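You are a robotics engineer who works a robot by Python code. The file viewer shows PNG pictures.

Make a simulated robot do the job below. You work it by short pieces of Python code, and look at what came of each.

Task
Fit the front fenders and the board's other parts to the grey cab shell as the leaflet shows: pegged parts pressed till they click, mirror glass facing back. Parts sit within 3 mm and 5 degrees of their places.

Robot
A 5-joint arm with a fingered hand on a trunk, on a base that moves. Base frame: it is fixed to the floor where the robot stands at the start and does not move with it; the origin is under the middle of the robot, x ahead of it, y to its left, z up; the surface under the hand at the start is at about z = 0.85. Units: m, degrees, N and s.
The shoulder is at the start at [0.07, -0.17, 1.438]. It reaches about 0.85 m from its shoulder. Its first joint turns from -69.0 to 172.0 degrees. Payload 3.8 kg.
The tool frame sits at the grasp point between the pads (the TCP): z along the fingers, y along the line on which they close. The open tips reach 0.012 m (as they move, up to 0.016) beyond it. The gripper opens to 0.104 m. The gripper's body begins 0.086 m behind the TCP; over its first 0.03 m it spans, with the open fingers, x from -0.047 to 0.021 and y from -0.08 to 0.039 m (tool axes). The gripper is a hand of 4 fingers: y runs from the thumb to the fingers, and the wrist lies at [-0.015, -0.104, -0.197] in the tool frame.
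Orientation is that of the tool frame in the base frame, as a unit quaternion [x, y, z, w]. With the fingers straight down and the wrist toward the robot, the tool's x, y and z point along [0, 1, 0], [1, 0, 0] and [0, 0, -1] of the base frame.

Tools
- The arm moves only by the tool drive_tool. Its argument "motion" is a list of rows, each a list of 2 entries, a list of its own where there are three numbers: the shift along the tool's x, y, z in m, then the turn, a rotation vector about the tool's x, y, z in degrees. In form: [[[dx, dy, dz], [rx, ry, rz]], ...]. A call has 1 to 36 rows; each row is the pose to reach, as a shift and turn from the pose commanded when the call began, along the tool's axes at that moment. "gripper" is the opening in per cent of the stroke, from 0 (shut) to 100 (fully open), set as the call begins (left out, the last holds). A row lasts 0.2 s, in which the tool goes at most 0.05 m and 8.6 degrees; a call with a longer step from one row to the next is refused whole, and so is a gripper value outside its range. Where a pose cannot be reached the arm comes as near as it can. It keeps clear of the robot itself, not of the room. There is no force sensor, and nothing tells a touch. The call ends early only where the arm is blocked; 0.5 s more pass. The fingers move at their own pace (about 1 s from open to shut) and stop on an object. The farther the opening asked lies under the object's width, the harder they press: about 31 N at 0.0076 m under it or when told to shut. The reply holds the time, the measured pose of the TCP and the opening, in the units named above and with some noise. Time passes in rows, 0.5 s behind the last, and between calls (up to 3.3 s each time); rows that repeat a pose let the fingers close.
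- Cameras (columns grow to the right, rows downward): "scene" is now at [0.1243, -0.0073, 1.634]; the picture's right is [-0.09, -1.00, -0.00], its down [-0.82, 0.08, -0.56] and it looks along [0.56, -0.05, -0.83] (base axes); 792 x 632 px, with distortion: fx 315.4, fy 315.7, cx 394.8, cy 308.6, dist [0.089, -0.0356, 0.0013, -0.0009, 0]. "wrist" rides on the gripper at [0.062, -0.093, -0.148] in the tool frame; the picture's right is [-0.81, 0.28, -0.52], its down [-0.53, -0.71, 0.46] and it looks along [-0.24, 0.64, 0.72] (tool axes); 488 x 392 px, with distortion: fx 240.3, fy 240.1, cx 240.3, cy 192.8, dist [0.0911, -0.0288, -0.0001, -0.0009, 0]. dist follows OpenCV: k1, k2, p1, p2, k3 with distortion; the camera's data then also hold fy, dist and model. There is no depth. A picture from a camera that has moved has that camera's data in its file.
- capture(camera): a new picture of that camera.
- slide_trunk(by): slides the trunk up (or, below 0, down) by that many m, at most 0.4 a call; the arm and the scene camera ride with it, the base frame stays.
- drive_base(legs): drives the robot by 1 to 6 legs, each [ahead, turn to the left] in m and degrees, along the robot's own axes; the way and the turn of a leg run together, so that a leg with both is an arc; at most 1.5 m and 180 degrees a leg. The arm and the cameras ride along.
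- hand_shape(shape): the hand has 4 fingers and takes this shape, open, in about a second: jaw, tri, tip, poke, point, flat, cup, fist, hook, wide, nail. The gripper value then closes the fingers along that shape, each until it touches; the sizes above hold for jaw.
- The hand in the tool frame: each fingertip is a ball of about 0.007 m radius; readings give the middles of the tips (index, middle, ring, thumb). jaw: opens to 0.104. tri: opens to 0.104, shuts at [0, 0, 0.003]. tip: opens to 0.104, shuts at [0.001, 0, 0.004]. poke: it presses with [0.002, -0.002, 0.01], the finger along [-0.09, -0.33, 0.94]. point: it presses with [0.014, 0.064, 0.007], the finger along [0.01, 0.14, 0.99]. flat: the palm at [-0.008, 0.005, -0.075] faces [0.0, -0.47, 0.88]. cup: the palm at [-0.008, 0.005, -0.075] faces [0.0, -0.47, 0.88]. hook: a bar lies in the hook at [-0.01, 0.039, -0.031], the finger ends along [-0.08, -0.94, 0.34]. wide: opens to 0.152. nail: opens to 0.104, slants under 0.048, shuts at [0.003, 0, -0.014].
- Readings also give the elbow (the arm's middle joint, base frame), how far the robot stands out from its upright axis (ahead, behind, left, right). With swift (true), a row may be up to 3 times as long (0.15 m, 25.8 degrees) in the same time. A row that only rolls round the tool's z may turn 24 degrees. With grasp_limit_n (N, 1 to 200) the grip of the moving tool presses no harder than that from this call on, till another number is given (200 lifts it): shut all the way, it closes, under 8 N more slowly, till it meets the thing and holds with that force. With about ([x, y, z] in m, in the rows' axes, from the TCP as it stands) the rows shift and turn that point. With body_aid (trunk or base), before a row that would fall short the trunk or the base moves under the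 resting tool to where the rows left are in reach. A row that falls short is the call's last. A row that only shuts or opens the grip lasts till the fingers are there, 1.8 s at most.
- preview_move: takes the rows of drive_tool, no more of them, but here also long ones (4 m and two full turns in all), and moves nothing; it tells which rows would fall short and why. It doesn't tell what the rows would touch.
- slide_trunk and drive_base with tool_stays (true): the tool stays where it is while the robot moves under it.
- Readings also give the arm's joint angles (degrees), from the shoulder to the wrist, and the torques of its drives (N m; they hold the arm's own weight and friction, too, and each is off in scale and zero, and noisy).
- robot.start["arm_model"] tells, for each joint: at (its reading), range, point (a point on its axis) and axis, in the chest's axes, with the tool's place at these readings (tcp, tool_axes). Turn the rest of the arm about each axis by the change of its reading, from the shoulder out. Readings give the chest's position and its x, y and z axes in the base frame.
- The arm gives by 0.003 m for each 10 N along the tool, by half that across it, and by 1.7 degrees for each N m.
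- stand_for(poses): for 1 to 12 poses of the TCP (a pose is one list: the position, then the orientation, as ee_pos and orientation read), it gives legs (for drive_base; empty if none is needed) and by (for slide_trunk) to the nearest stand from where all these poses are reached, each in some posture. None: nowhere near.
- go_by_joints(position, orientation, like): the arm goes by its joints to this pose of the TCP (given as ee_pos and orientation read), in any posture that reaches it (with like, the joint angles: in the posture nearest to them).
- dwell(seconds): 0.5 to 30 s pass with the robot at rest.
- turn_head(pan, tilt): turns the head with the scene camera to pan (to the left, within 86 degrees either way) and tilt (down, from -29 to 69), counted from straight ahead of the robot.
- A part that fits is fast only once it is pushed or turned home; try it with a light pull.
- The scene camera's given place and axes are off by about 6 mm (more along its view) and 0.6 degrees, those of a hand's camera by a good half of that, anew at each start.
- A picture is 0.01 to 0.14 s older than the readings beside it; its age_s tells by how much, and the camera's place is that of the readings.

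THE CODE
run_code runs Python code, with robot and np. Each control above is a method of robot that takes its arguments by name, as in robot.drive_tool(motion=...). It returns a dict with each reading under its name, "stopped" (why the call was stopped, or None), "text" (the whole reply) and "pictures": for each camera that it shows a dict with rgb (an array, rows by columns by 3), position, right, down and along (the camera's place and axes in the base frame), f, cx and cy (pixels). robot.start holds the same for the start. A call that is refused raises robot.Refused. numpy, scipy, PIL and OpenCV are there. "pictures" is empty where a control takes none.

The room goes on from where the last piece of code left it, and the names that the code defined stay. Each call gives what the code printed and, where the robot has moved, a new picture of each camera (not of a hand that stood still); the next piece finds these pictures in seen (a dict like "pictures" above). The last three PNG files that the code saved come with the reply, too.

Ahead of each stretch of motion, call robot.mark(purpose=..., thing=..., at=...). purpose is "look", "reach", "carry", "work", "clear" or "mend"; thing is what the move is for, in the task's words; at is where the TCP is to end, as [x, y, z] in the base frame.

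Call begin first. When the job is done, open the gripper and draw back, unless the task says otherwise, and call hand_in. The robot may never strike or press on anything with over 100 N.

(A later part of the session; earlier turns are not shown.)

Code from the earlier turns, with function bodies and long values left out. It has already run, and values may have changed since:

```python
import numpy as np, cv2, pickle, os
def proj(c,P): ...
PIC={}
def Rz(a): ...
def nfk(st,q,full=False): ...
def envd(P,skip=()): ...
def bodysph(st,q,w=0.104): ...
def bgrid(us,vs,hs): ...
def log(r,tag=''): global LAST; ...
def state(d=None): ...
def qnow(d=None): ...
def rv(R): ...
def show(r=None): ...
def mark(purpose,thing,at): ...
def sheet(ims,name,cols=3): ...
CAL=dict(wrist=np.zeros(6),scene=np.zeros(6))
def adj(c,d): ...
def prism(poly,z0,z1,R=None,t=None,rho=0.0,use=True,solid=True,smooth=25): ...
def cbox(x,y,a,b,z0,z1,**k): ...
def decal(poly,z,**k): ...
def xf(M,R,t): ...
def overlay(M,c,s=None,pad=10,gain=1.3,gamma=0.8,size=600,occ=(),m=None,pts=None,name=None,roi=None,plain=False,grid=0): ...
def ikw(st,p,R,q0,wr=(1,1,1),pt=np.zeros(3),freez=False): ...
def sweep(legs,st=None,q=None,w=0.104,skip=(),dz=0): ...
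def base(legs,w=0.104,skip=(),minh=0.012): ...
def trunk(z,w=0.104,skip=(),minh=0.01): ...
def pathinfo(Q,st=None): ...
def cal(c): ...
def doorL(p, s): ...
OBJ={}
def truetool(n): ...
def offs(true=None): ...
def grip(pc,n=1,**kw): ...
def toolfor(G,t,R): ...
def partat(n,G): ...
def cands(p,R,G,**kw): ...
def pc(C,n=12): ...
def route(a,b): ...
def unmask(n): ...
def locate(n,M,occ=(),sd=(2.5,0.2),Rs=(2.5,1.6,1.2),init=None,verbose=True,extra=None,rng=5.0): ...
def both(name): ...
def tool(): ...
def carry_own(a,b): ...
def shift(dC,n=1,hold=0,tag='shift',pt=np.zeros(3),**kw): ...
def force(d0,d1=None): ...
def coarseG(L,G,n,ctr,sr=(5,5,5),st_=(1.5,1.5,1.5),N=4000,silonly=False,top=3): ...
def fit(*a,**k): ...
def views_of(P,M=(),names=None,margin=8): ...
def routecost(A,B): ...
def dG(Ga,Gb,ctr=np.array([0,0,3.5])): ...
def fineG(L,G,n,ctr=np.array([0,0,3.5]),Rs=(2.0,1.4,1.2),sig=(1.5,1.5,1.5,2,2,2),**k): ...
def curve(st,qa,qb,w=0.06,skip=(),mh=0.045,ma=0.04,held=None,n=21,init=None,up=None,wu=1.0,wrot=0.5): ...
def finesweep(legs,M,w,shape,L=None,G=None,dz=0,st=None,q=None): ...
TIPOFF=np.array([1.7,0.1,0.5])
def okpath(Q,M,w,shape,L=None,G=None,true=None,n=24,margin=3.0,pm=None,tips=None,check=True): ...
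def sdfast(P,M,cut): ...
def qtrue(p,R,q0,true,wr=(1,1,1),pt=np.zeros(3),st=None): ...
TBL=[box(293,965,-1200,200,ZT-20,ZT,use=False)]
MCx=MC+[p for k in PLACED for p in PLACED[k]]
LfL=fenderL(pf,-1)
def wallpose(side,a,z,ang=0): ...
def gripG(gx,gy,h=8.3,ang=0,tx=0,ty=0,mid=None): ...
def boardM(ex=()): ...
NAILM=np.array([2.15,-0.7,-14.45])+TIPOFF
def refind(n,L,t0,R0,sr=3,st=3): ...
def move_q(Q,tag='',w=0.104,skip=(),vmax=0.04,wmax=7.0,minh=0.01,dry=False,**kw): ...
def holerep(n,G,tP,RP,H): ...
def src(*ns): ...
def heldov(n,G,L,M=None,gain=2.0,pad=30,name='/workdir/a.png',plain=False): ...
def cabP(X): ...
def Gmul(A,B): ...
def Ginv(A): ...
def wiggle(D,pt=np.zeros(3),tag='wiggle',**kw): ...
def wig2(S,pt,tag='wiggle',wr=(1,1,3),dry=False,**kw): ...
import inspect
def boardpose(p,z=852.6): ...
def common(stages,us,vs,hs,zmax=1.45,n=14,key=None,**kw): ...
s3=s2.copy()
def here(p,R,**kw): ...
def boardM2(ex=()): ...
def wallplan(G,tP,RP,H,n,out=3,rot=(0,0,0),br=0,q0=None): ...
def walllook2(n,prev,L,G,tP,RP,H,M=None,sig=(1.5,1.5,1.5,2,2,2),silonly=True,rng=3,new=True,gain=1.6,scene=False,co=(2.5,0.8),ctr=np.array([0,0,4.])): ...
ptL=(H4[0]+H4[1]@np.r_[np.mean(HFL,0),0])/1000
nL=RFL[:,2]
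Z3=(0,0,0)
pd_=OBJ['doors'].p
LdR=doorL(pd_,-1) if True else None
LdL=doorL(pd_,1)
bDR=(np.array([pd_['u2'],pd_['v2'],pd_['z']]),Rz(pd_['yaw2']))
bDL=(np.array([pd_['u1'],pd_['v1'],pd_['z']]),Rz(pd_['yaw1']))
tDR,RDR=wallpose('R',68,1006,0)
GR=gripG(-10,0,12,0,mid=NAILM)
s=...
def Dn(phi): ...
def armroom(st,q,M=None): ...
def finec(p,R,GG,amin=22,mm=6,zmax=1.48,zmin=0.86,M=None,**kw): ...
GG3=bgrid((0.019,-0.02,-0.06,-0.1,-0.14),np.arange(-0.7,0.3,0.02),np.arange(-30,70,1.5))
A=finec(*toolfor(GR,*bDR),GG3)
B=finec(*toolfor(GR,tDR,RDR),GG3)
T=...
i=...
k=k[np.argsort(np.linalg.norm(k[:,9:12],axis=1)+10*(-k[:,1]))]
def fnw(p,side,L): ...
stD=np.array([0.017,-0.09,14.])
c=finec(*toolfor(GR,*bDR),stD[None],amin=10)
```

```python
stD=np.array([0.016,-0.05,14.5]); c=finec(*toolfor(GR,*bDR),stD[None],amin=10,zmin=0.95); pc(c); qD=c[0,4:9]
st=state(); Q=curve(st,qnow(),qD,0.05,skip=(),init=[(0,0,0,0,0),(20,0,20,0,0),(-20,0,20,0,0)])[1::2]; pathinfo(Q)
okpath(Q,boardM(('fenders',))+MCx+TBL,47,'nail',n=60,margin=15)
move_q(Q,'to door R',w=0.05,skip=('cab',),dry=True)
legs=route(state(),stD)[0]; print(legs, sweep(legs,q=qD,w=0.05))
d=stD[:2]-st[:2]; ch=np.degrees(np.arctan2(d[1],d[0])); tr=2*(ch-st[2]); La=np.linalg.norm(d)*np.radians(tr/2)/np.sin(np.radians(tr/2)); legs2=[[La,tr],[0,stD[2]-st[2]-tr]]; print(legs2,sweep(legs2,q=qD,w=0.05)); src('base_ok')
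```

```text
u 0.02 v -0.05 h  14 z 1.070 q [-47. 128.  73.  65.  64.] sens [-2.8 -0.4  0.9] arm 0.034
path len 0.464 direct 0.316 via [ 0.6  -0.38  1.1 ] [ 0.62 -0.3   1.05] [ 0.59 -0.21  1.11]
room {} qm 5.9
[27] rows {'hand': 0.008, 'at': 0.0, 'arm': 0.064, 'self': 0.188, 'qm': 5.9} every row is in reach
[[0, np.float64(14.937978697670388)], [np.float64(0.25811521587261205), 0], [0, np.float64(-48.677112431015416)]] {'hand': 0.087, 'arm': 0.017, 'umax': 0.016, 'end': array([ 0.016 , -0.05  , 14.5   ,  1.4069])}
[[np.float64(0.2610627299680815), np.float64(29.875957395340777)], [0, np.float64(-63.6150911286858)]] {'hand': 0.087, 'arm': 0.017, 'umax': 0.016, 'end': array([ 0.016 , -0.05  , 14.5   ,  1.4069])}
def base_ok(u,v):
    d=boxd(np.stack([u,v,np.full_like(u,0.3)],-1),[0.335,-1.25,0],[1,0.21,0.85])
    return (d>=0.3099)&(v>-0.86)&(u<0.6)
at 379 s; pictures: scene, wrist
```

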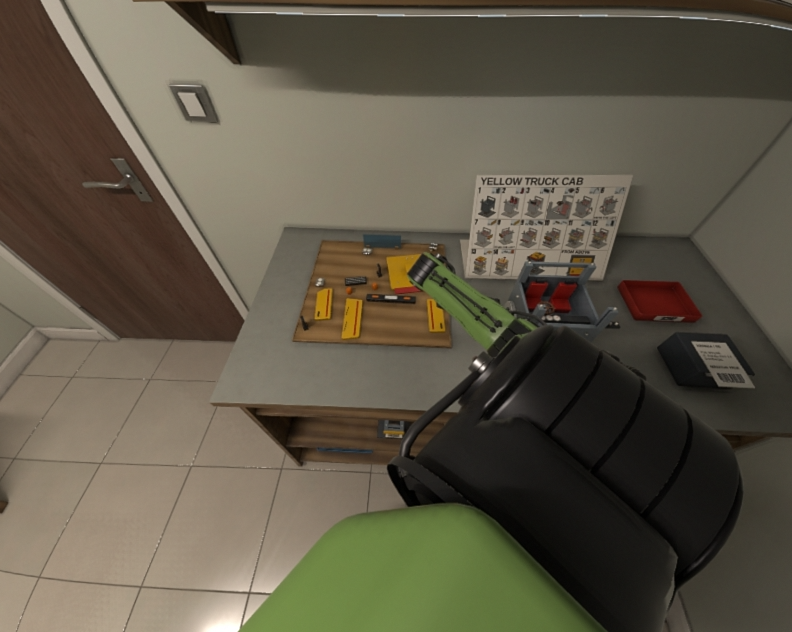

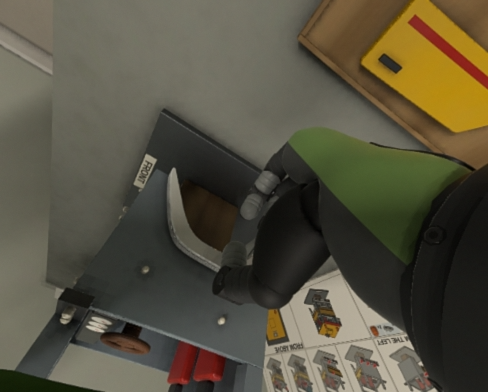

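```python
s3=state().copy(); s3[3]=1.17; s=sweep(legs2,st=s3,q=qD,w=0.05); print(s); assert s['hand']>0.02 and s['arm']>0.02
mark('reach','right door',toolfor(GR,*bDR)[0]+np.array([0,0,0.04]))
move_q(Q,'to door R',w=0.05,skip=('cab',),gripper=45)
trunk(1.17,w=0.05); base(legs2,w=0.05); show(); print((np.array(LAST['fingertips'])*1000).round(1).tolist()); both('155')
```

```text
{'hand': 0.008, 'arm': 0.037, 'umax': 0.016, 'end': array([ 0.016, -0.05 , 14.5  ,  1.17 ])}
Traceback (most recent call last):
  File "code356", line 1, in <module>
    s3=state().copy(); s3[3]=1.17; s=sweep(legs2,st=s3,q=qD,w=0.05); print(s); assert s['hand']>0.02 and s['arm']>0.02
                                                                                      ^^^^^^^^^^^^^^^^^^^^^^^^^^^^^^^^
AssertionError
at 379 s; pictures: none, as the robot has not moved
```

```python
s3=state().copy(); s3[3]=1.20; s=sweep(legs2,st=s3,q=qD,w=0.05); print(s); assert s['hand']>0.02 and s['arm']>0.02
mark('reach','right door',toolfor(GR,*bDR)[0]+np.array([0,0,0.04]))
move_q(Q,'to door R',w=0.05,skip=('cab',),gripper=45)
trunk(1.20,w=0.05); base(legs2,w=0.05); show(); print((np.array(LAST['fingertips'])*1000).round(1).tolist()); both('155')
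```

```text
{'hand': 0.038, 'arm': 0.06, 'umax': 0.016, 'end': array([ 0.016, -0.05 , 14.5  ,  1.2  ])}
[27] rows {'hand': 0.008, 'at': 0.0, 'arm': 0.064, 'self': 0.188, 'qm': 5.9} every row is in reach
Traceback (most recent call last):
  File "code357", line 3, in <module>
    move_q(Q,'to door R',w=0.05,skip=('cab',),gripper=45)
    ~~~~~~^^^^^^^^^^^^^^^^^^^^^^^^^^^^^^^^^^^^^^^^^^^^^^^
AssertionError
at 379 s; pictures: scene, wrist
```

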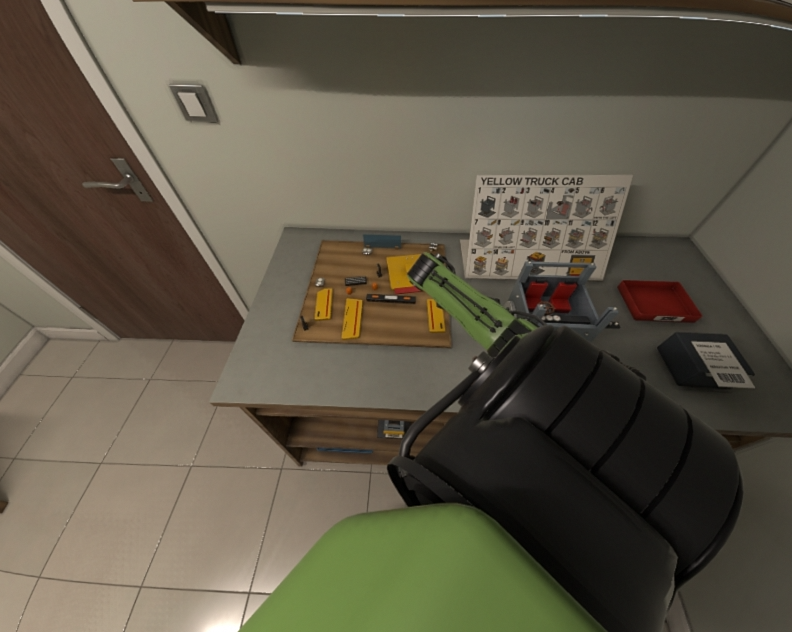

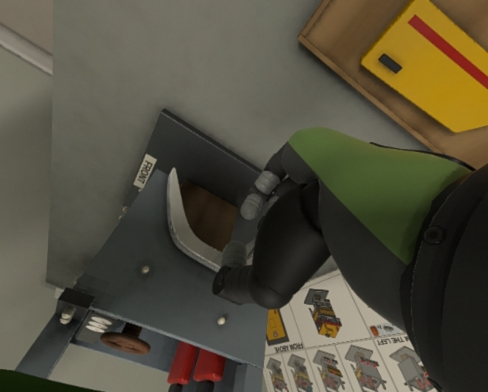

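```python
move_q(Q,'to door R',w=0.05,skip=('cab','parts'),gripper=45)
trunk(1.20,w=0.05); base(legs2,w=0.05); show(); print((np.array(LAST['fingertips'])*1000).round(1).tolist()); both('155')
```

```text
[27] rows {'hand': 0.07, 'at': 0.0, 'arm': 0.064, 'self': 0.188, 'qm': 5.9} every row is in reach
t 384.4 stop None | st [-0.1006 -0.2806 48.2391  1.4068] q [-46.7 128.   73.   65.3  64.2] 
  tcp [ 0.5324 -0.2039  1.1871] y [-0.5934  0.8049 -0.0018] z [ 0.0003 -0.002  -1.    ] w 0.0458 nail
trunk None [-0.0996 -0.2817 48.2391  1.2029]
{'hand': 0.04, 'arm': 0.063, 'umax': 0.017, 'end': array([ 0.0168, -0.0513, 14.5   ,  1.2029])}
base None [ 0.0161 -0.0513 13.9268  1.1971]
t 392.2 stop None | st [ 0.0161 -0.0513 13.9268  1.1971] q [-46.3 128.   72.9  65.8  64.5] 
  tcp [ 0.582  -0.3439  0.9815] y [-0.0366  0.9993  0.0027] z [-0.0037  0.0025 -1.    ] w 0.0458 nail
[[1.5, 30.9, -14.0], [-8.6, -3.2, -46.9], [-24.6, -6.5, -55.6], [1.4, -31.2, -14.1]]
at 392 s; pictures: scene, wrist
```

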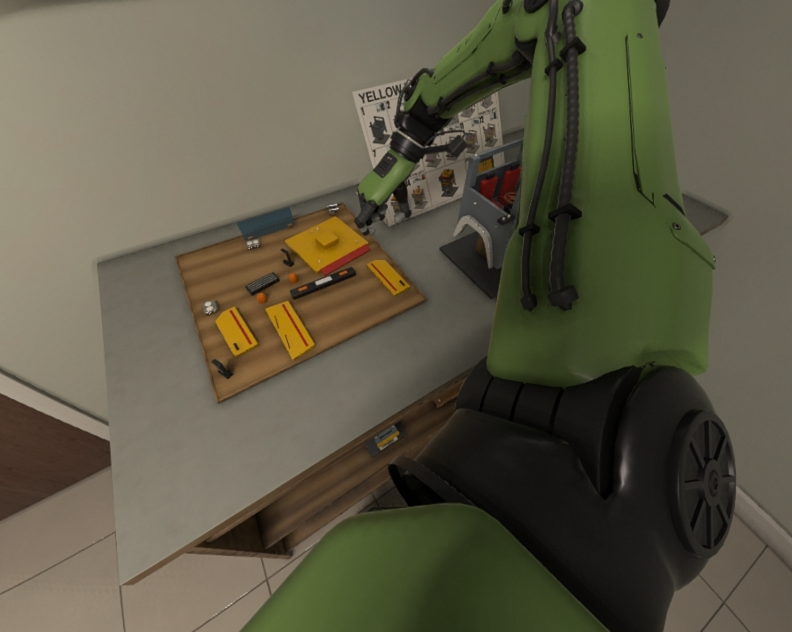

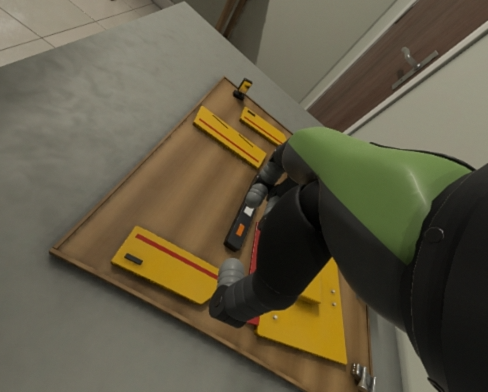

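```python
DONE=['fenders']
def boardX(ex=()):
    return boardM(tuple(DONE)+tuple(ex))
locate('w155',boardX(),rng=8); bDR=refind('w155',LdR,*bDR)
NAILW=(np.array(LAST['fingertips'])[[0,3]].mean(0)*1000+TIPOFF); print(NAILW)
def pickq(n,G,b,q0=None,wr=(1,1,1)):
    """trunk height and posture for the true tool pose that grips the part lying at b"""
    p,R=toolfor(G,*b); st,q,dp,dR=offs(truetool(n)); q0=q if q0 is None else q0
    x=ikw(st,p-dp,dR.T@R,q0,wr,NAILM/1000,freez=True); s=st.copy(); s[3]=x[5]/100; print('z %.4f'%s[3],x[:5].round(1),'left',rv(R.T@dR@nfk(s,x[:5])[1]).round(2),'room',armroom(s,x[:5])); return s[3],x[:5]
GR=gripG(-11,0,11.8,0,mid=NAILW); zD,qD=pickq('w155',GR,bDR)
```

```text
w155 n 1638 mad 0.30 true-cam [ 1.7  0.3 -1.4] [-0.02  0.12  0.15] true-ee [ 1.2  1.7 -1.8] true-fk [ 1.7  0.3 -1.4]
u=571.20(0.09) v=-339.25(0.04) yaw=-177.54(0.07)
   w155:n322/0.21
tips in part frame [[-8.8, -27.6, 141.2], [-18.9, 6.6, 174.0], [-8.7, 34.5, 141.2]]
[  3.15  -0.05 -13.55]
z 1.0618 [-45.6 128.6  73.1  65.8  64.9] left [-0.  0. -0.] room (32.4, 44.1)
at 392 s; pictures: none, as the robot has not moved
```

```python
mark('reach','right door',toolfor(GR,*bDR)[0])
move_q([qD],'over door R',w=0.05,skip=('cab','parts'))
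s=state().copy(); s[3]=zD+0.012; print(armroom(s,qnow()),finesweep([],boardX()+MCx+TBL,46,'nail',dz=s[3]-state()[3]))
r=log(robot.slide_trunk(by=float(s[3]-state()[3])),'down'); print(r['stopped'])
both('156'); locate('w156',boardX(),init=carry_own('w155','w156'),rng=3); bDR2=refind('w156',LdR,*bDR)
overlay(boardX(),'w156',size=1000,gain=1.3,roi=(0,60,400,392)).save('/workdir/a.png')
```

```text
[1] rows {'hand': 0.121, 'at': 0.0, 'arm': 0.057, 'self': 0.261, 'qm': 18.4} every row is in reach
t 392.7 stop None | st [ 0.0155 -0.0513 13.9268  1.1972] q [-45.6 128.7  73.   65.9  65.3] 
  tcp [ 0.5841 -0.3393  0.9871] y [-0.0366  0.9993  0.0003] z [-0.002   0.0003 -1.    ] w 0.0458 nail
fine sweep {'hand': 12.0}
(33.0, 46.3) 12.0
None
w156 n 1743 mad 0.39 true-cam [ 0.1  1.1 -1.1] [ 0.04 -0.2  -0.1 ] true-ee [-0.4  0.4 -1.3] true-fk [ 0.1  1.1 -1.1]
u=570.70(0.06) v=-339.34(0.04) yaw=-177.81(0.06)
   w156:n392/0.23
tips in part frame [[-10.4, -31.6, 25.0], [-20.4, 2.5, 57.9], [-10.4, 30.5, 25.1]]
at 395 s; pictures: scene, wrist, a.png
```

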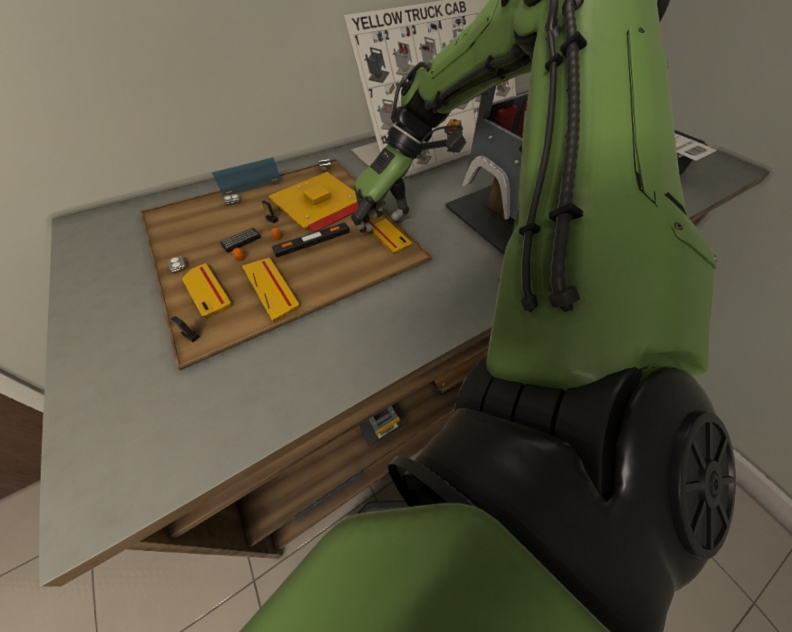

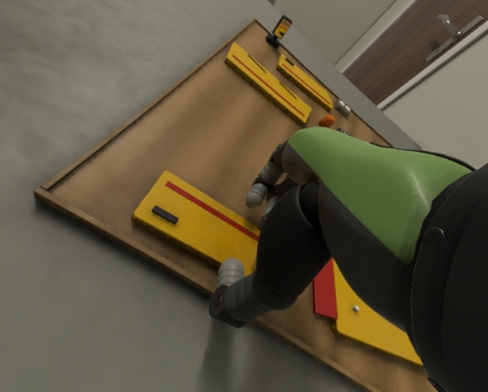

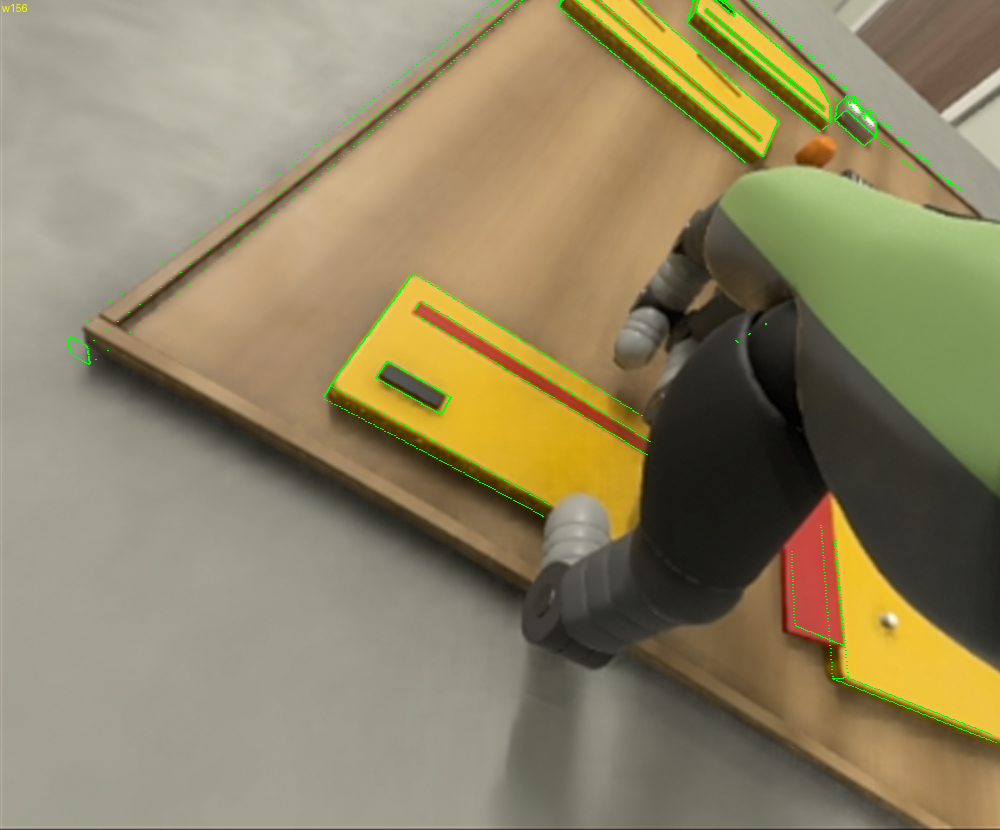

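```python
d0=LAST.copy(); r=log(robot.slide_trunk(by=-0.013),'down'); print(r['stopped'],force(d0))
assert abs(force(d0)[2])<3
mark('carry','right door',tDR/1000)
r=grip(0,1,grasp_limit_n=5); print(r['gripper_width'],force(d0))
both('157'); locate('w157',boardX(('doors',))+xf(LdL,bDL[1],bDL[0]),init=carry_own('w156','w157'),rng=0); bDR3=refind('w157',LdR,*bDR2)
def Gof(n,b):
    pt_,Rt_=truetool(n); return Rt_.T@(b[0]-pt_*1000),Rt_.T@b[1]
D0=Gof('w157',bDR3); print(D0); ctrD=np.array([0,0,0.])
D0w=fineG(LdR,D0,'w157',ctr=ctrD,sig=(3,3,3,3,3,3))
overlay(xf(LdR,*partat('w157',D0w)[::-1]),'w157',size=900,gain=1.3,roi=(110,130,300,320)).save('/workdir/a.png')
```

```text
None [0.  0.3 0.2]
grip None 0.0407 [[0.0003, 0.0271, -0.0137], [-0.0078, -0.0037, -0.0526], [-0.0263, -0.0067, -0.0606], [0.0015, -0.0266, -0.0159]]
0.0407 [0.3 0.6 2. ]
w157 n 1373 mad 0.49 true-cam [-0.4  1.  -1.4] [ 0.06 -0.3  -0.14] true-ee [-1.   1.5 -1.3] true-fk [-0.4  1.  -1.4]
u=569.85(0.05) v=-338.45(0.05) yaw=-176.86(0.08)
   w157:n341/0.32
tips in part frame [[-11.7, -26.8, 11.0], [-19.1, 4.2, 49.8], [-9.4, 26.8, 13.0]]
(array([13.2227,  0.0978, -2.3329]), array([[ 0.9998, -0.0199, -0.0035],
       [-0.0199, -0.9998,  0.0028],
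       [-0.0036, -0.0027, -1.    ]]))
tx=0.36(0.07) ty=3.63(0.52) tz=4.68(0.67) rx=-2.16(0.45) ry=0.12(0.25) rz=-0.24(0.16)
   w157:n521/0.17
   change in hand: at ctr [0.4 3.6 4.7] deg [-2.2  0.1 -0.2]
at 397 s; pictures: scene, wrist, a.png
```

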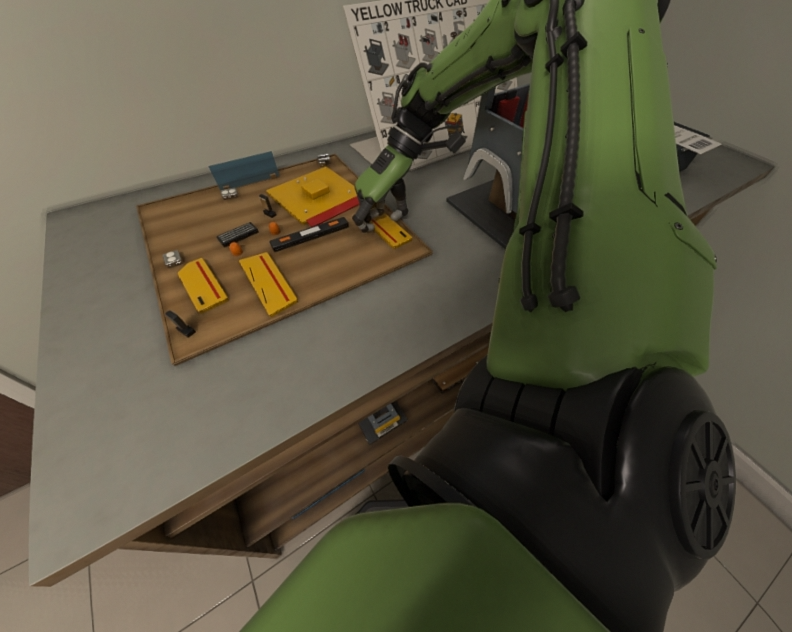

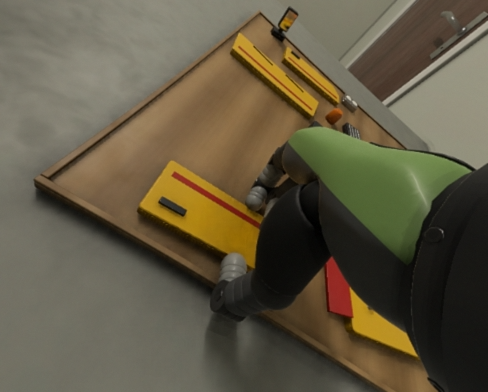

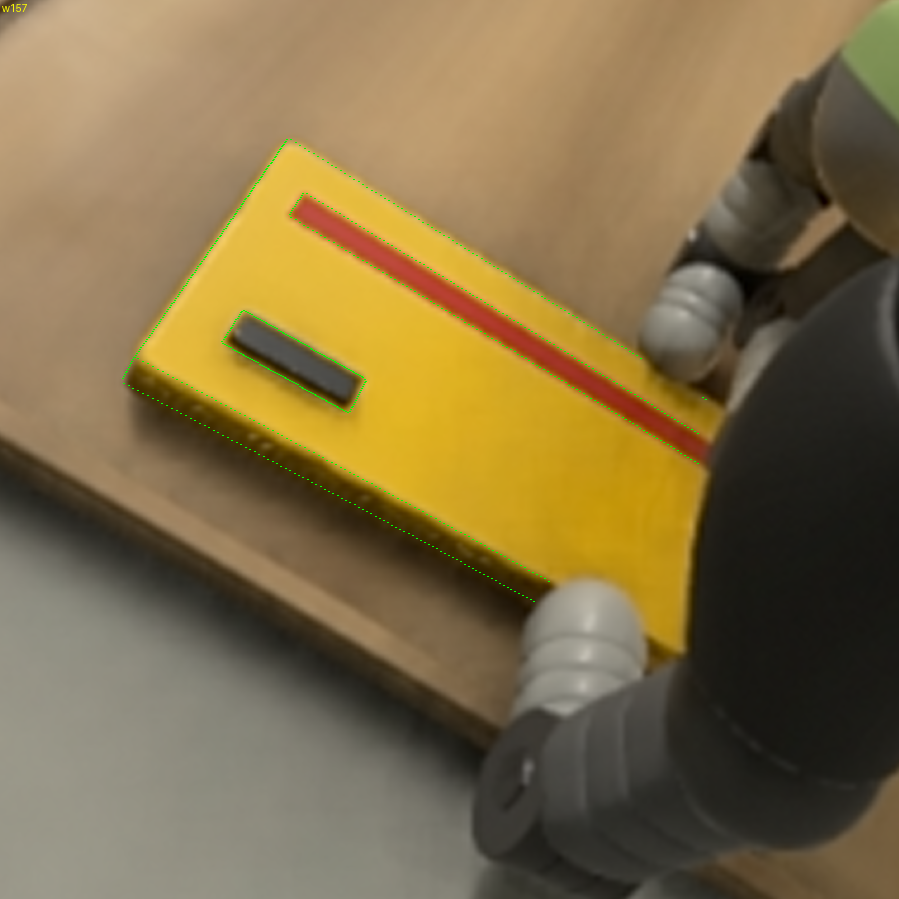

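```python
for n,b in (('w155',bDR),('w156',bDR2)):
    G=Gof(n,b); G2=fineG(LdR,G,n,ctr=G[0],sig=(3,3,3,3,3,3))
sheet([overlay(xf(LdR,b[1],b[0]),n,size=750,gain=1.4,roi=(120,150,270,300)) for n,b in (('w156',bDR2),('w157',bDR3))],'/workdir/a.png',2)
print(OBJ['doors'].sd, CAL)
```

```text
tx=0.08(0.10) ty=0.51(0.32) tz=1.34(0.72) rx=-0.21(0.52) ry=0.53(0.60) rz=-0.20(0.21)
   w155:n462/0.14
   change in hand: at ctr [0.1 0.5 1.3] deg [-0.2  0.5 -0.2]
tx=0.11(0.06) ty=0.91(0.39) tz=1.40(0.57) rx=-0.17(0.39) ry=0.28(0.28) rz=-0.29(0.17)
   w156:n594/0.20
   change in hand: at ctr [0.1 0.9 1.4] deg [-0.2  0.3 -0.3]
{'u1': np.float64(0.5718246232072106), 'v1': np.float64(0.5701920800964575), 'yaw1': np.float64(0.07812588974980839), 'u2': np.float64(0.5046561823583852), 'v2': np.float64(0.5126025734879286), 'yaw2': np.float64(0.08886349556230724), 'z': np.float64(0.12444272579888688), 'L': np.float64(0.18877519237315377), 'H': np.float64(0.0784954018299001), 't': np.float64(0.11042424173057552), 'cx': np.float64(0.27158373049381423), 'cy': np.float64(0.3808992603838495), 'sx': np.float64(0.18991511789060925), 'sy': np.float64(0.04750322170323256), 'sl': np.float64(0.36068884495518044), 'sw': np.float64(0.06694347462696844), 'hx': np.float64(0.2467238685596185), 'hy': np.float64(0.12483572472889248), 'hl': np.float64(0.4467315119231909), 'hw': np.float64(0.22593409986092589)} {'wrist': array([ 0.0948,  1.0479,  0.2777,  0.3238,  0.3155, -0.0818,  0.0001, -0.0011, -0.0016, -0.0016]), 'scene': array([ 5.775 ,  8.0694, 10.8084, -0.4625,  0.2266,  0.4967, -0.0003, -0.0005, -0.0009,  0.0036])}
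at 397 s; pictures: a.png
```

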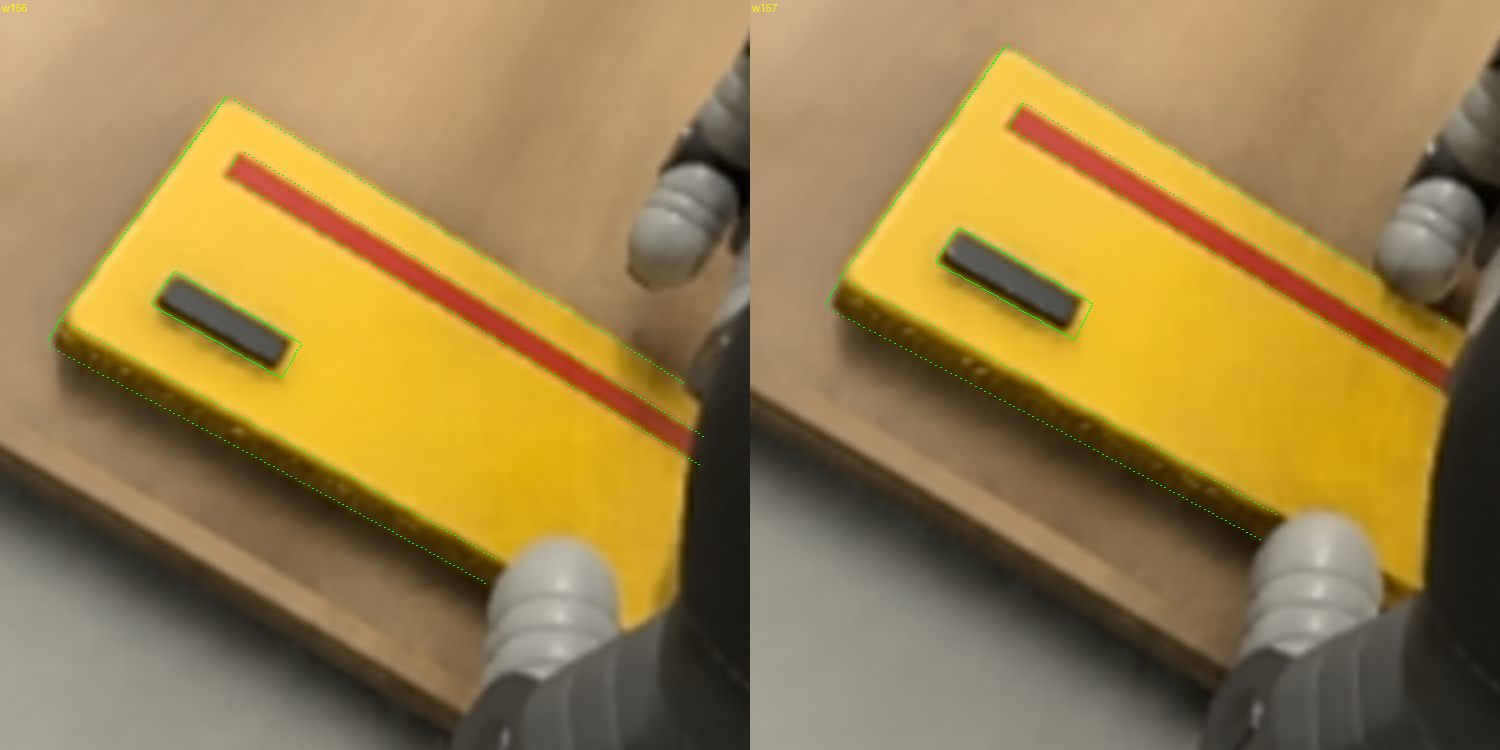

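```python
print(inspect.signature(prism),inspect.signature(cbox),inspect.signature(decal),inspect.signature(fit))
def doorL2(p,s):
    L,H=p['L']/2,p['H']/2; P=np.array([[-L,H],[L-p['cx'],H],[L,H-p['cy']],[L,-H],[-L,-H]])*[s,1]
    rect=lambda x,y,l,w: np.array([[x-l/2,y-w/2],[x+l/2,y-w/2],[x+l/2,y+w/2],[x-l/2,y+w/2]])
    M=doorL(p,s); M[0]['z']=(0,p['t']); M[1]['z']=(p['t']+p['sz'],p['t']+p['sz']+0.02)
    hb=dict(M[0]); hb['poly']=M[2]['poly']; hb['z']=(p['t'],p['t']+p['hz']); 
    return [M[0],M[1],hb]
print({k:(v if k not in('poly',) else '..') for k,v in LdR[0].items()})
vs=[n for n in views_of(np.array([570.,-339,860]),'w') if PIC[n].get('own') is not None] if False else None
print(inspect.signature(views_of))
def dist_(n,P): c=cal(n); v=P/1000-c['position']; uv=proj(c,P[None]/1000)[0]; return np.linalg.norm(v), v@c['along']/np.linalg.norm(v), uv
for P in (np.array([570.,-339,860]),np.array([600.,-6,860])):
    L_=[]
    for n in PIC:
        if n[0]=='w' and PIC[n].get('own') is not None:
            d,cs,uv=dist_(n,P)
            if d<0.36 and cs>0.6 and 20<uv[0]<470 and 20<uv[1]<375 and not PIC[n]['mask'][int(uv[1]),int(uv[0])]: L_.append((n,round(d,2)))
    print(L_)
```

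```text
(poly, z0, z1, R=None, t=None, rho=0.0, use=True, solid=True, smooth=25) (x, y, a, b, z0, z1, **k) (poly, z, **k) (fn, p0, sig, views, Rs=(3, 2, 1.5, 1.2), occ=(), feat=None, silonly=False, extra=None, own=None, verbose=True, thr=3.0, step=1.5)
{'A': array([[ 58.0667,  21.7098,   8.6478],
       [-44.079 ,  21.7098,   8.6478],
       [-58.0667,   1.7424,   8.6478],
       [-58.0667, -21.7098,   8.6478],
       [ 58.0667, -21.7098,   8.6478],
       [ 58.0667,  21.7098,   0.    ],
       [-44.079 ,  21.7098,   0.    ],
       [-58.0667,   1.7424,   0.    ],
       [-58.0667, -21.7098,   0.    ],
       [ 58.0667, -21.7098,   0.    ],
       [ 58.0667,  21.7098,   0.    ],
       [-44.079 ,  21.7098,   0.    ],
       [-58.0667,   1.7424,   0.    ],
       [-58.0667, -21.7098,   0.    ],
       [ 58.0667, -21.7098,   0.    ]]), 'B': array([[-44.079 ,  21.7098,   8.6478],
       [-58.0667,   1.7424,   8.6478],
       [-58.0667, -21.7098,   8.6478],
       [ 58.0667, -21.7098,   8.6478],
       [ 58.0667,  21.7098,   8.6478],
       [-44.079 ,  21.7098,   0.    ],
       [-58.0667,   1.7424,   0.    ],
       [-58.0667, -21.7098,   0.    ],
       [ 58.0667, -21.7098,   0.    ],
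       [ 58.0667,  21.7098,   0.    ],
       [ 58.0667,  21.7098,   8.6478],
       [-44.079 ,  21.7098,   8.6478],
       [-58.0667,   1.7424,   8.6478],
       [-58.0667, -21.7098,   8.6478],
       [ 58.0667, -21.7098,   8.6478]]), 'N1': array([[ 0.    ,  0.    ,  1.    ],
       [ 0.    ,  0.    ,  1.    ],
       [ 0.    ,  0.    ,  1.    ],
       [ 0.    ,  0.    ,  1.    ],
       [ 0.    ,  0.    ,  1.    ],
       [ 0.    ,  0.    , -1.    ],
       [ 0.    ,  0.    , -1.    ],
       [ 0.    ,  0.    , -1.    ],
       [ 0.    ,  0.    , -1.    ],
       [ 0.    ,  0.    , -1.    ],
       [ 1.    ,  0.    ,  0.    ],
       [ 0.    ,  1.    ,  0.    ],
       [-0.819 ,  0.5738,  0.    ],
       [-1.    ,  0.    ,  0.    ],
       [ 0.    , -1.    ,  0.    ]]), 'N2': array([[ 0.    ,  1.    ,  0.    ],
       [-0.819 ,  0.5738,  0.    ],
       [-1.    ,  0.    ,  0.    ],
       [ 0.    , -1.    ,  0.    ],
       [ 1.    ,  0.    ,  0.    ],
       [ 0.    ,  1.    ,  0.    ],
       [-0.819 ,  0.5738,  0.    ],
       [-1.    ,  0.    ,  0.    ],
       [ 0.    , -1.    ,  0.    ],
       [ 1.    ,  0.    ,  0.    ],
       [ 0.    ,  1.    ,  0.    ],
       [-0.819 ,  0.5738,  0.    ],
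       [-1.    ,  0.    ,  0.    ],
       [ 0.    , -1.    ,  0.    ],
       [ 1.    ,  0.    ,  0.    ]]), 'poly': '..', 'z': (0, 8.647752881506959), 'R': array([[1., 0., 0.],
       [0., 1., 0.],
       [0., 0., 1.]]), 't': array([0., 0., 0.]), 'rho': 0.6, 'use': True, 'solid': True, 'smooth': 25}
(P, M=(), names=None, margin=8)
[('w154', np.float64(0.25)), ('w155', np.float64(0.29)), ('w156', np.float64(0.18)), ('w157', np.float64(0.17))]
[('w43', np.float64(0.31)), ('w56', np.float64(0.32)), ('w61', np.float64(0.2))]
at 397 s; pictures: none, as the robot has not moved
```

```python
def rect(x,y,l,w): return np.array([[x-l/2,y-w/2],[x+l/2,y-w/2],[x+l/2,y+w/2],[x-l/2,y+w/2]])
def doorL2(p,s):
    L,H=p['L']/2,p['H']/2; P=np.array([[-L,H],[L-p['cx'],H],[L,H-p['cy']],[L,-H],[-L,-H]])*[s,1]
    return [prism(P,0,p['t'],rho=0.6),decal(rect(s*p['sx'],p['sy'],p['sl'],p['sw']),p['t']+p['sz']),prism(rect(s*p['hx'],p['hy'],p['hl'],p['hw']),p['t'],p['t']+p['hz'],rho=0.1)]
p0={**pd_,'sz':0.3,'hz':2.0,'z':852.5,'t':8.2,'hl':17.5,'hw':4.5,'hx':-41.}
def fnd(p): return xf(doorL2(p,1),Rz(p['yaw1']),np.array([p['u1'],p['v1'],p['z']]))+xf(doorL2(p,-1),Rz(p['yaw2']),np.array([p['u2'],p['v2'],p['z']]))
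vs=[n for n in ('w43','w56','w61','w145','w146','w149','w154','w155','w156') if n in PIC]
sg=dict(u1=1,v1=1,yaw1=.5,u2=1,v2=1,yaw2=.5,z=0.3,L=.5,H=.5,t=.5,cx=1,cy=1,sx=.5,sy=.5,sl=1,sw=.5,sz=.3,hx=1,hy=1,hl=2,hw=1,hz=1.5)
for n in vs: unmask(n)
pd2=fit(fnd,p0,sg,vs,Rs=(2,1.4,1.2),own=np.array([0.8]*3+[0.08]*3),step=1.0,silonly=False)
sheet([overlay(fnd(pd2)[3:],adj(cal('w156'),fit.own[vs.index('w156')]),size=750,gain=1.4,roi=(120,150,270,300)),overlay(fnd(pd2)[:3],'w61',size=750,gain=1.4)],'/workdir/a.png',2)
```

```text
u1=600.91(0.34) v1=-6.05(0.39) yaw1=6.08(0.05) u2=571.02(0.31) v2=-339.24(0.30) yaw2=182.42(0.04) z=852.38(0.25) L=116.05(0.23) H=43.41(0.06) t=8.67(0.06) cx=14.17(0.32) cy=19.60(0.48) sx=0.44(0.16) sy=-11.38(0.02) sl=104.69(0.35) sw=5.07(0.02) sz=-0.12(0.04) hx=-40.81(0.13) hy=11.66(0.03) hl=18.73(0.11) hw=5.49(0.06) hz=0.91(0.08)
   w43:n480/0.17 w56:n394/0.13 w61:n618/0.20 w145:n510/0.17 w146:n83/0.19 w149:n336/0.18 w154:n597/0.15 w155:n705/0.16 w156:n963/0.15
   own w43 [-0.15  0.42  0.68 -0.01 -0.01 -0.04]
   own w56 [ 0.03  0.21  0.18 -0.01 -0.02 -0.01]
   own w61 [-0.33  0.06  1.24  0.03 -0.    0.01]
   own w145 [ 0.24 -0.24  0.15 -0.   -0.01 -0.09]
   own w146 [ 0.73 -0.19  0.1   0.01  0.03 -0.03]
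   own w149 [-0.8   0.36 -0.87  0.02 -0.01 -0.01]
   own w154 [-0.55  0.14 -0.74 -0.01 -0.03 -0.02]
   own w155 [-0.31 -0.14  0.04 -0.03  0.04  0.03]
   own w156 [ 0.49 -0.01 -0.12 -0.06 -0.04  0.01]
at 397 s; pictures: a.png
```

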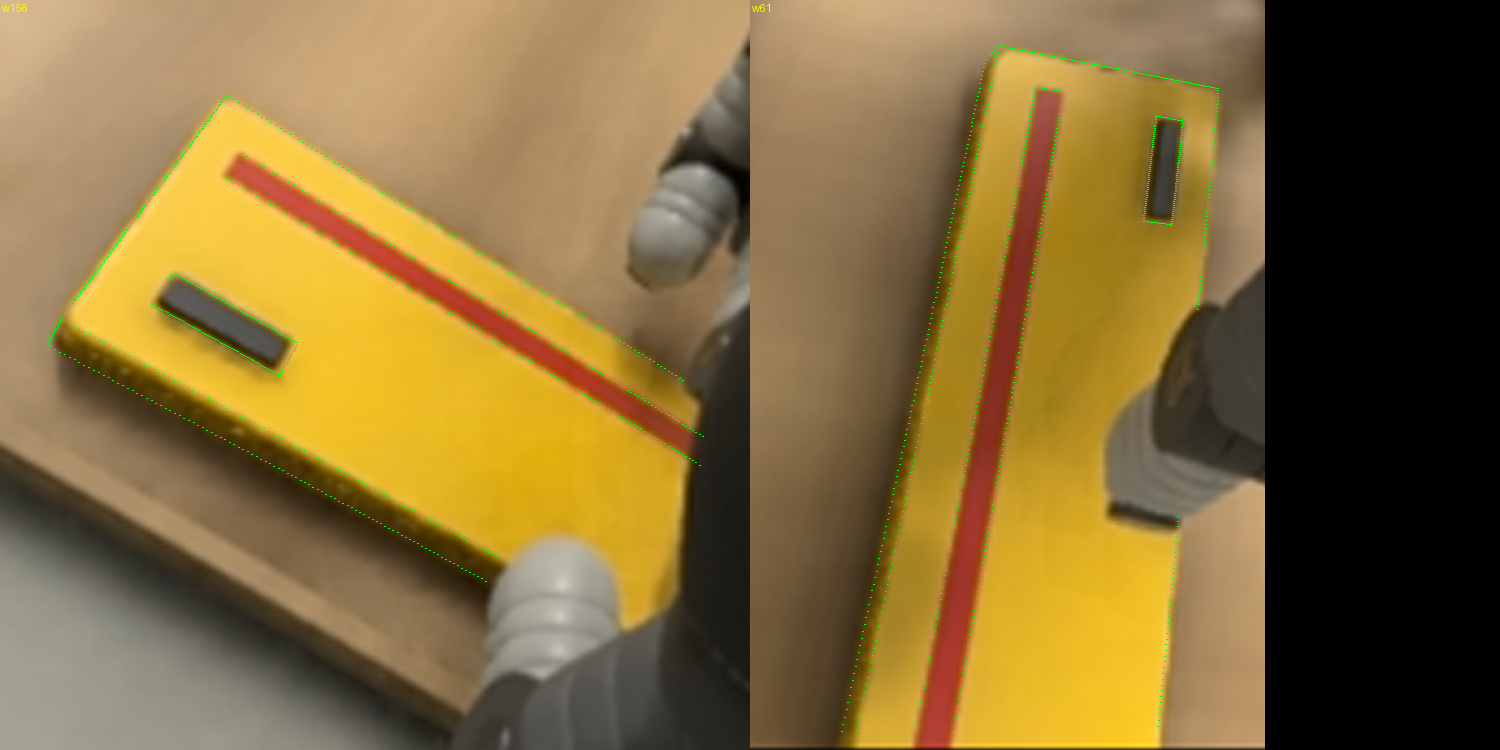

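```python
LdR=doorL2(pd2,-1); LdL=doorL2(pd2,1); bDL=(np.array([pd2['u1'],pd2['v1'],pd2['z']]),Rz(pd2['yaw1']))
D0=(D0[0]+np.array([0,0,-0.3]),D0[1])
r=shift(np.array([0,0,16.]),2,pt=NAILW/1000); r=grip(0,1,grasp_limit_n=9); print(force(d0))
both('158'); PIC['w158']['own']=carry_own('w156','w158'); unmask('w158'); unmask('w157')
D0w=fineG(LdR,D0,'w157',ctr=ctrD,sig=(2,0.1,2,3,3,3))
D1=coarseG(LdR,D0w,'w158',ctrD,(3,3,3),(1,0.2,1)); D1=fineG(LdR,D1,'w158',ctr=ctrD,sig=(2,0.1,2,3,3,3)); dG(D0,D1,ctrD)
sheet([overlay(xf(LdR,*partat(n,G)[::-1]),n,size=750,gain=1.4,roi=(120,140,270,290)) for n,G in (('w157',D0w),('w158',D1))],'/workdir/a.png',2)
```

```text
shift asked [ 0.  0. 16.] went [ 0.7 -0.5 15.1] w 0.04 None tq [13.14  5.54 -3.67  0.42  0.13]
grip None 0.0385 [[0.0014, 0.0273, -0.0139], [-0.0077, -0.0018, -0.0578], [-0.0249, -0.0041, -0.065], [0.002, -0.0267, -0.0149]]
[-0.2 -0.   1.8]
tx=0.05(0.06) ty=-0.00(0.10) tz=-0.18(0.14) rx=0.54(0.15) ry=0.13(0.23) rz=-0.46(0.16)
   w157:n519/0.16
   change in hand: at ctr [ 0.  -0.  -0.2] deg [ 0.5  0.1 -0.5]
tx=-0.52(0.05) ty=-0.09(0.09) tz=0.92(0.15) rx=-0.47(0.17) ry=-2.40(0.26) rz=2.31(0.14)
   w158:n572/0.19
   change in hand: at ctr [-0.5 -0.1  0.9] deg [-0.5 -2.4  2.3]
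   change in hand: at ctr [-1.8 -0.1  2.3] deg [ 3.8 -9.6  1. ]
at 399 s; pictures: scene, wrist, a.png
```

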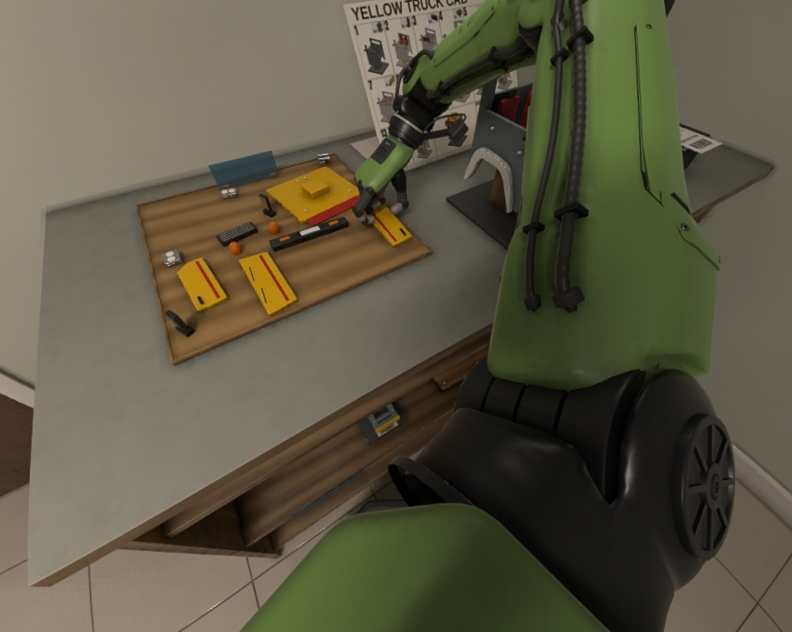

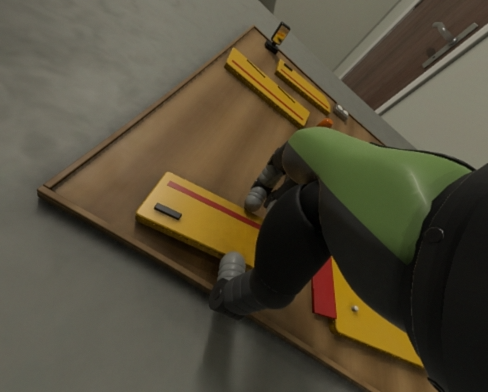

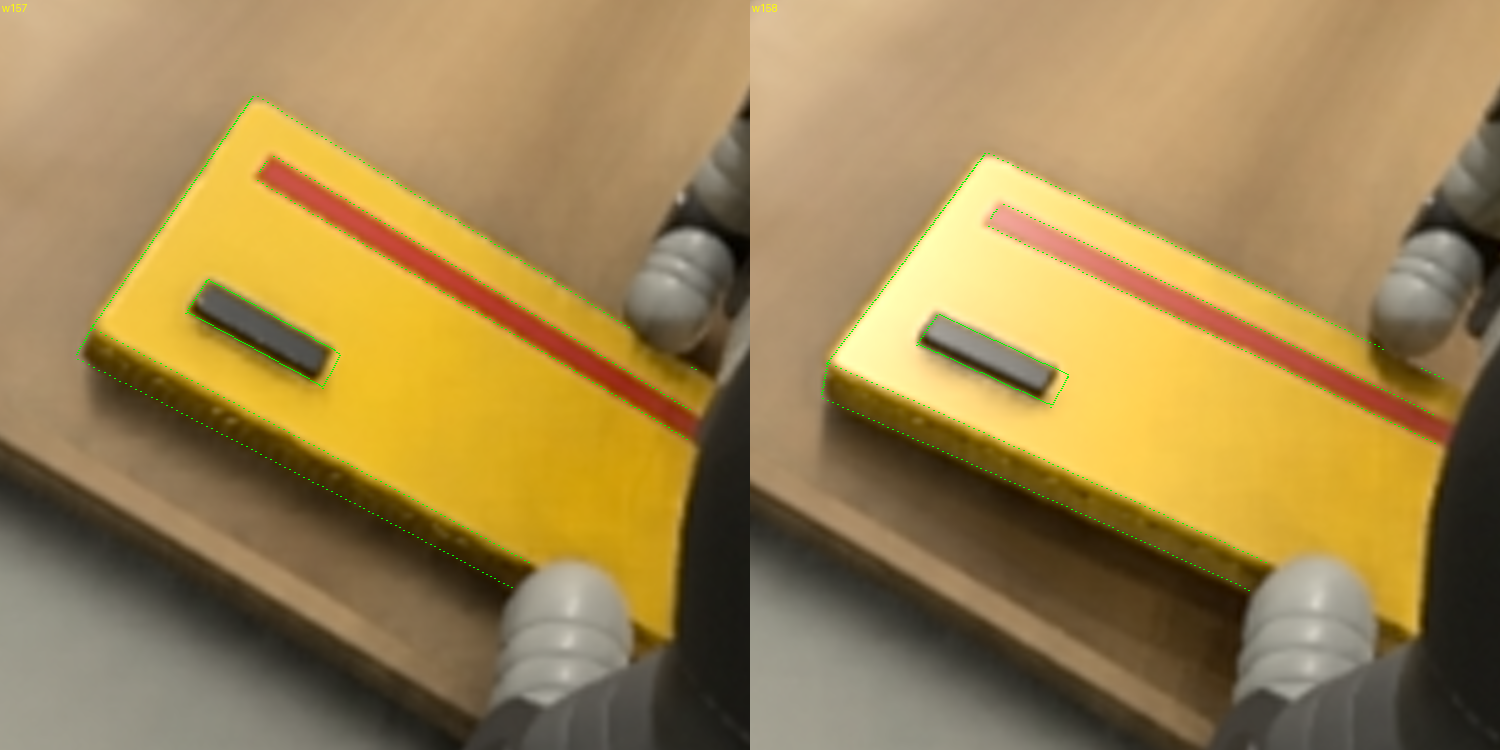

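```python
mark('mend','right door',toolfor(gripG(1.5,0,11.5,0,mid=NAILW),*bDR3)[0])
r=shift(np.array([0,0,-15.]),3,pt=NAILW/1000); print(force(d0))
r=grip(45,2,grasp_limit_n=200)
both('159'); PIC['w159']['own']=carry_own('w156','w159'); unmask('w159'); locate('w159',boardX(('doors',))+xf(LdL,bDL[1],bDL[0]),init=PIC['w159']['own'],rng=0)
bDR4=refind('w159',LdR,np.r_[bDR3[0][:2],pd2['z']],bDR3[1]); overlay(xf(LdR,bDR4[1],bDR4[0]),'w159',size=750,gain=1.4,roi=(120,140,270,290)).save('/workdir/a.png')
```

```text
shift asked [  0.   0. -15.] went [ -0.8   1.5 -12.5] w 0.0379 None tq [10.7   4.76 -2.25  0.27  0.16]
[-0.1  1.9 -4.4]
grip None 0.0462 [[0.001, 0.0298, -0.0132], [-0.0076, -0.0041, -0.048], [-0.0253, -0.0067, -0.0567], [0.0015, -0.0304, -0.015]]
w159 n 1369 mad 0.44 true-cam [ 0.1  0.9 -0.2] [ 0.1  -0.21 -0.14] true-ee [-0.4  1.4 -1.2] true-fk [ 0.1  0.9 -0.2]
u=569.05(0.05) v=-338.16(0.04) yaw=-178.45(0.07)
   w159:n359/0.18
tips in part frame [[-10.8, -29.5, 10.8], [-19.9, 4.4, 45.5], [-11.3, 30.7, 12.4]]
at 401 s; pictures: scene, wrist, a.png
```

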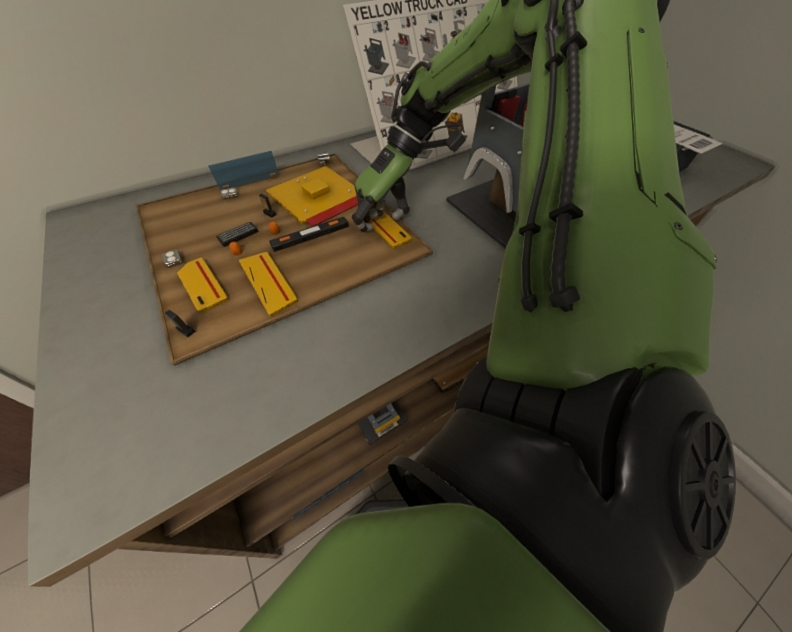

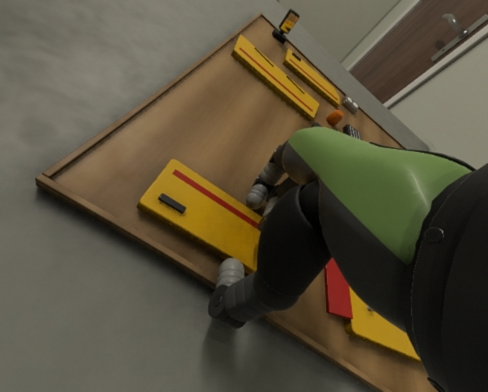

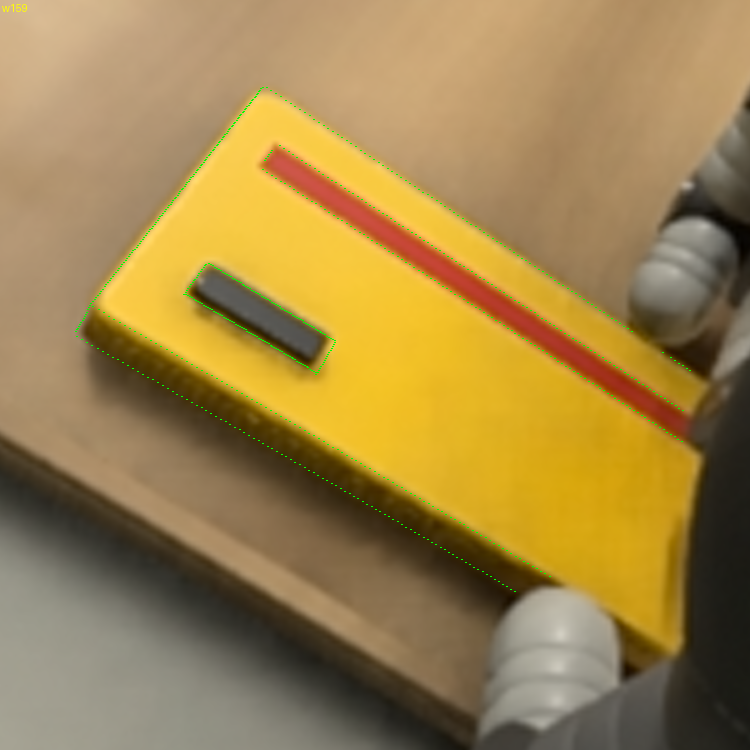

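```python
P_=LdR[0]['poly']; x_,y_=P_[:,0],P_[:,1]; cr=x_*np.roll(y_,-1)-np.roll(x_,-1)*y_; print('centroid',((x_+np.roll(x_,-1))*cr).sum()/3/cr.sum(),((y_+np.roll(y_,-1))*cr).sum()/3/cr.sum())
NAILW=(np.array(LAST['fingertips'])[[0,3]].mean(0)*1000+TIPOFF); print(NAILW)
GR=gripG(1.7,0,11.5,0,mid=NAILW); zD,qD=pickq('w159',GR,bDR4); print(state())
for wr in ((1,1,1),(3,1,3),(3,3,1),(3,.3,3)):
    q=qtrue(*toolfor(GR,*bDR4),qnow(),truetool('w159'),wr=wr,pt=NAILW/1000); print(wr,q.round(1),qtrue.err.round(1))
```

```text
centroid 1.5109949810220205 -0.4300328482878643
[  2.95  -0.2  -13.6 ]
z 1.0987 [-48.4 126.7  76.6  60.6  62.8] left [-0. -0.  0.] room (31.4, 46.0)
[ 0.0162 -0.0516 13.9268  1.0587]
(1, 1, 1) [-44.9 126.9  73.7  68.5  65.5] [-2.8  1.8 -0.8]
(3, 1, 3) [-46.8 129.   71.9  70.4  68.1] [-0.8  5.  -0.2]
(3, 3, 1) [-46.  128.2  72.7  70.2  62.4] [-2.1  1.3 -4.6]
(3, 0.3, 3) [-47.5 129.8  71.2  71.2  69.1] [-0.1  6.2 -0. ]
at 401 s; pictures: none, as the robot has not moved
```

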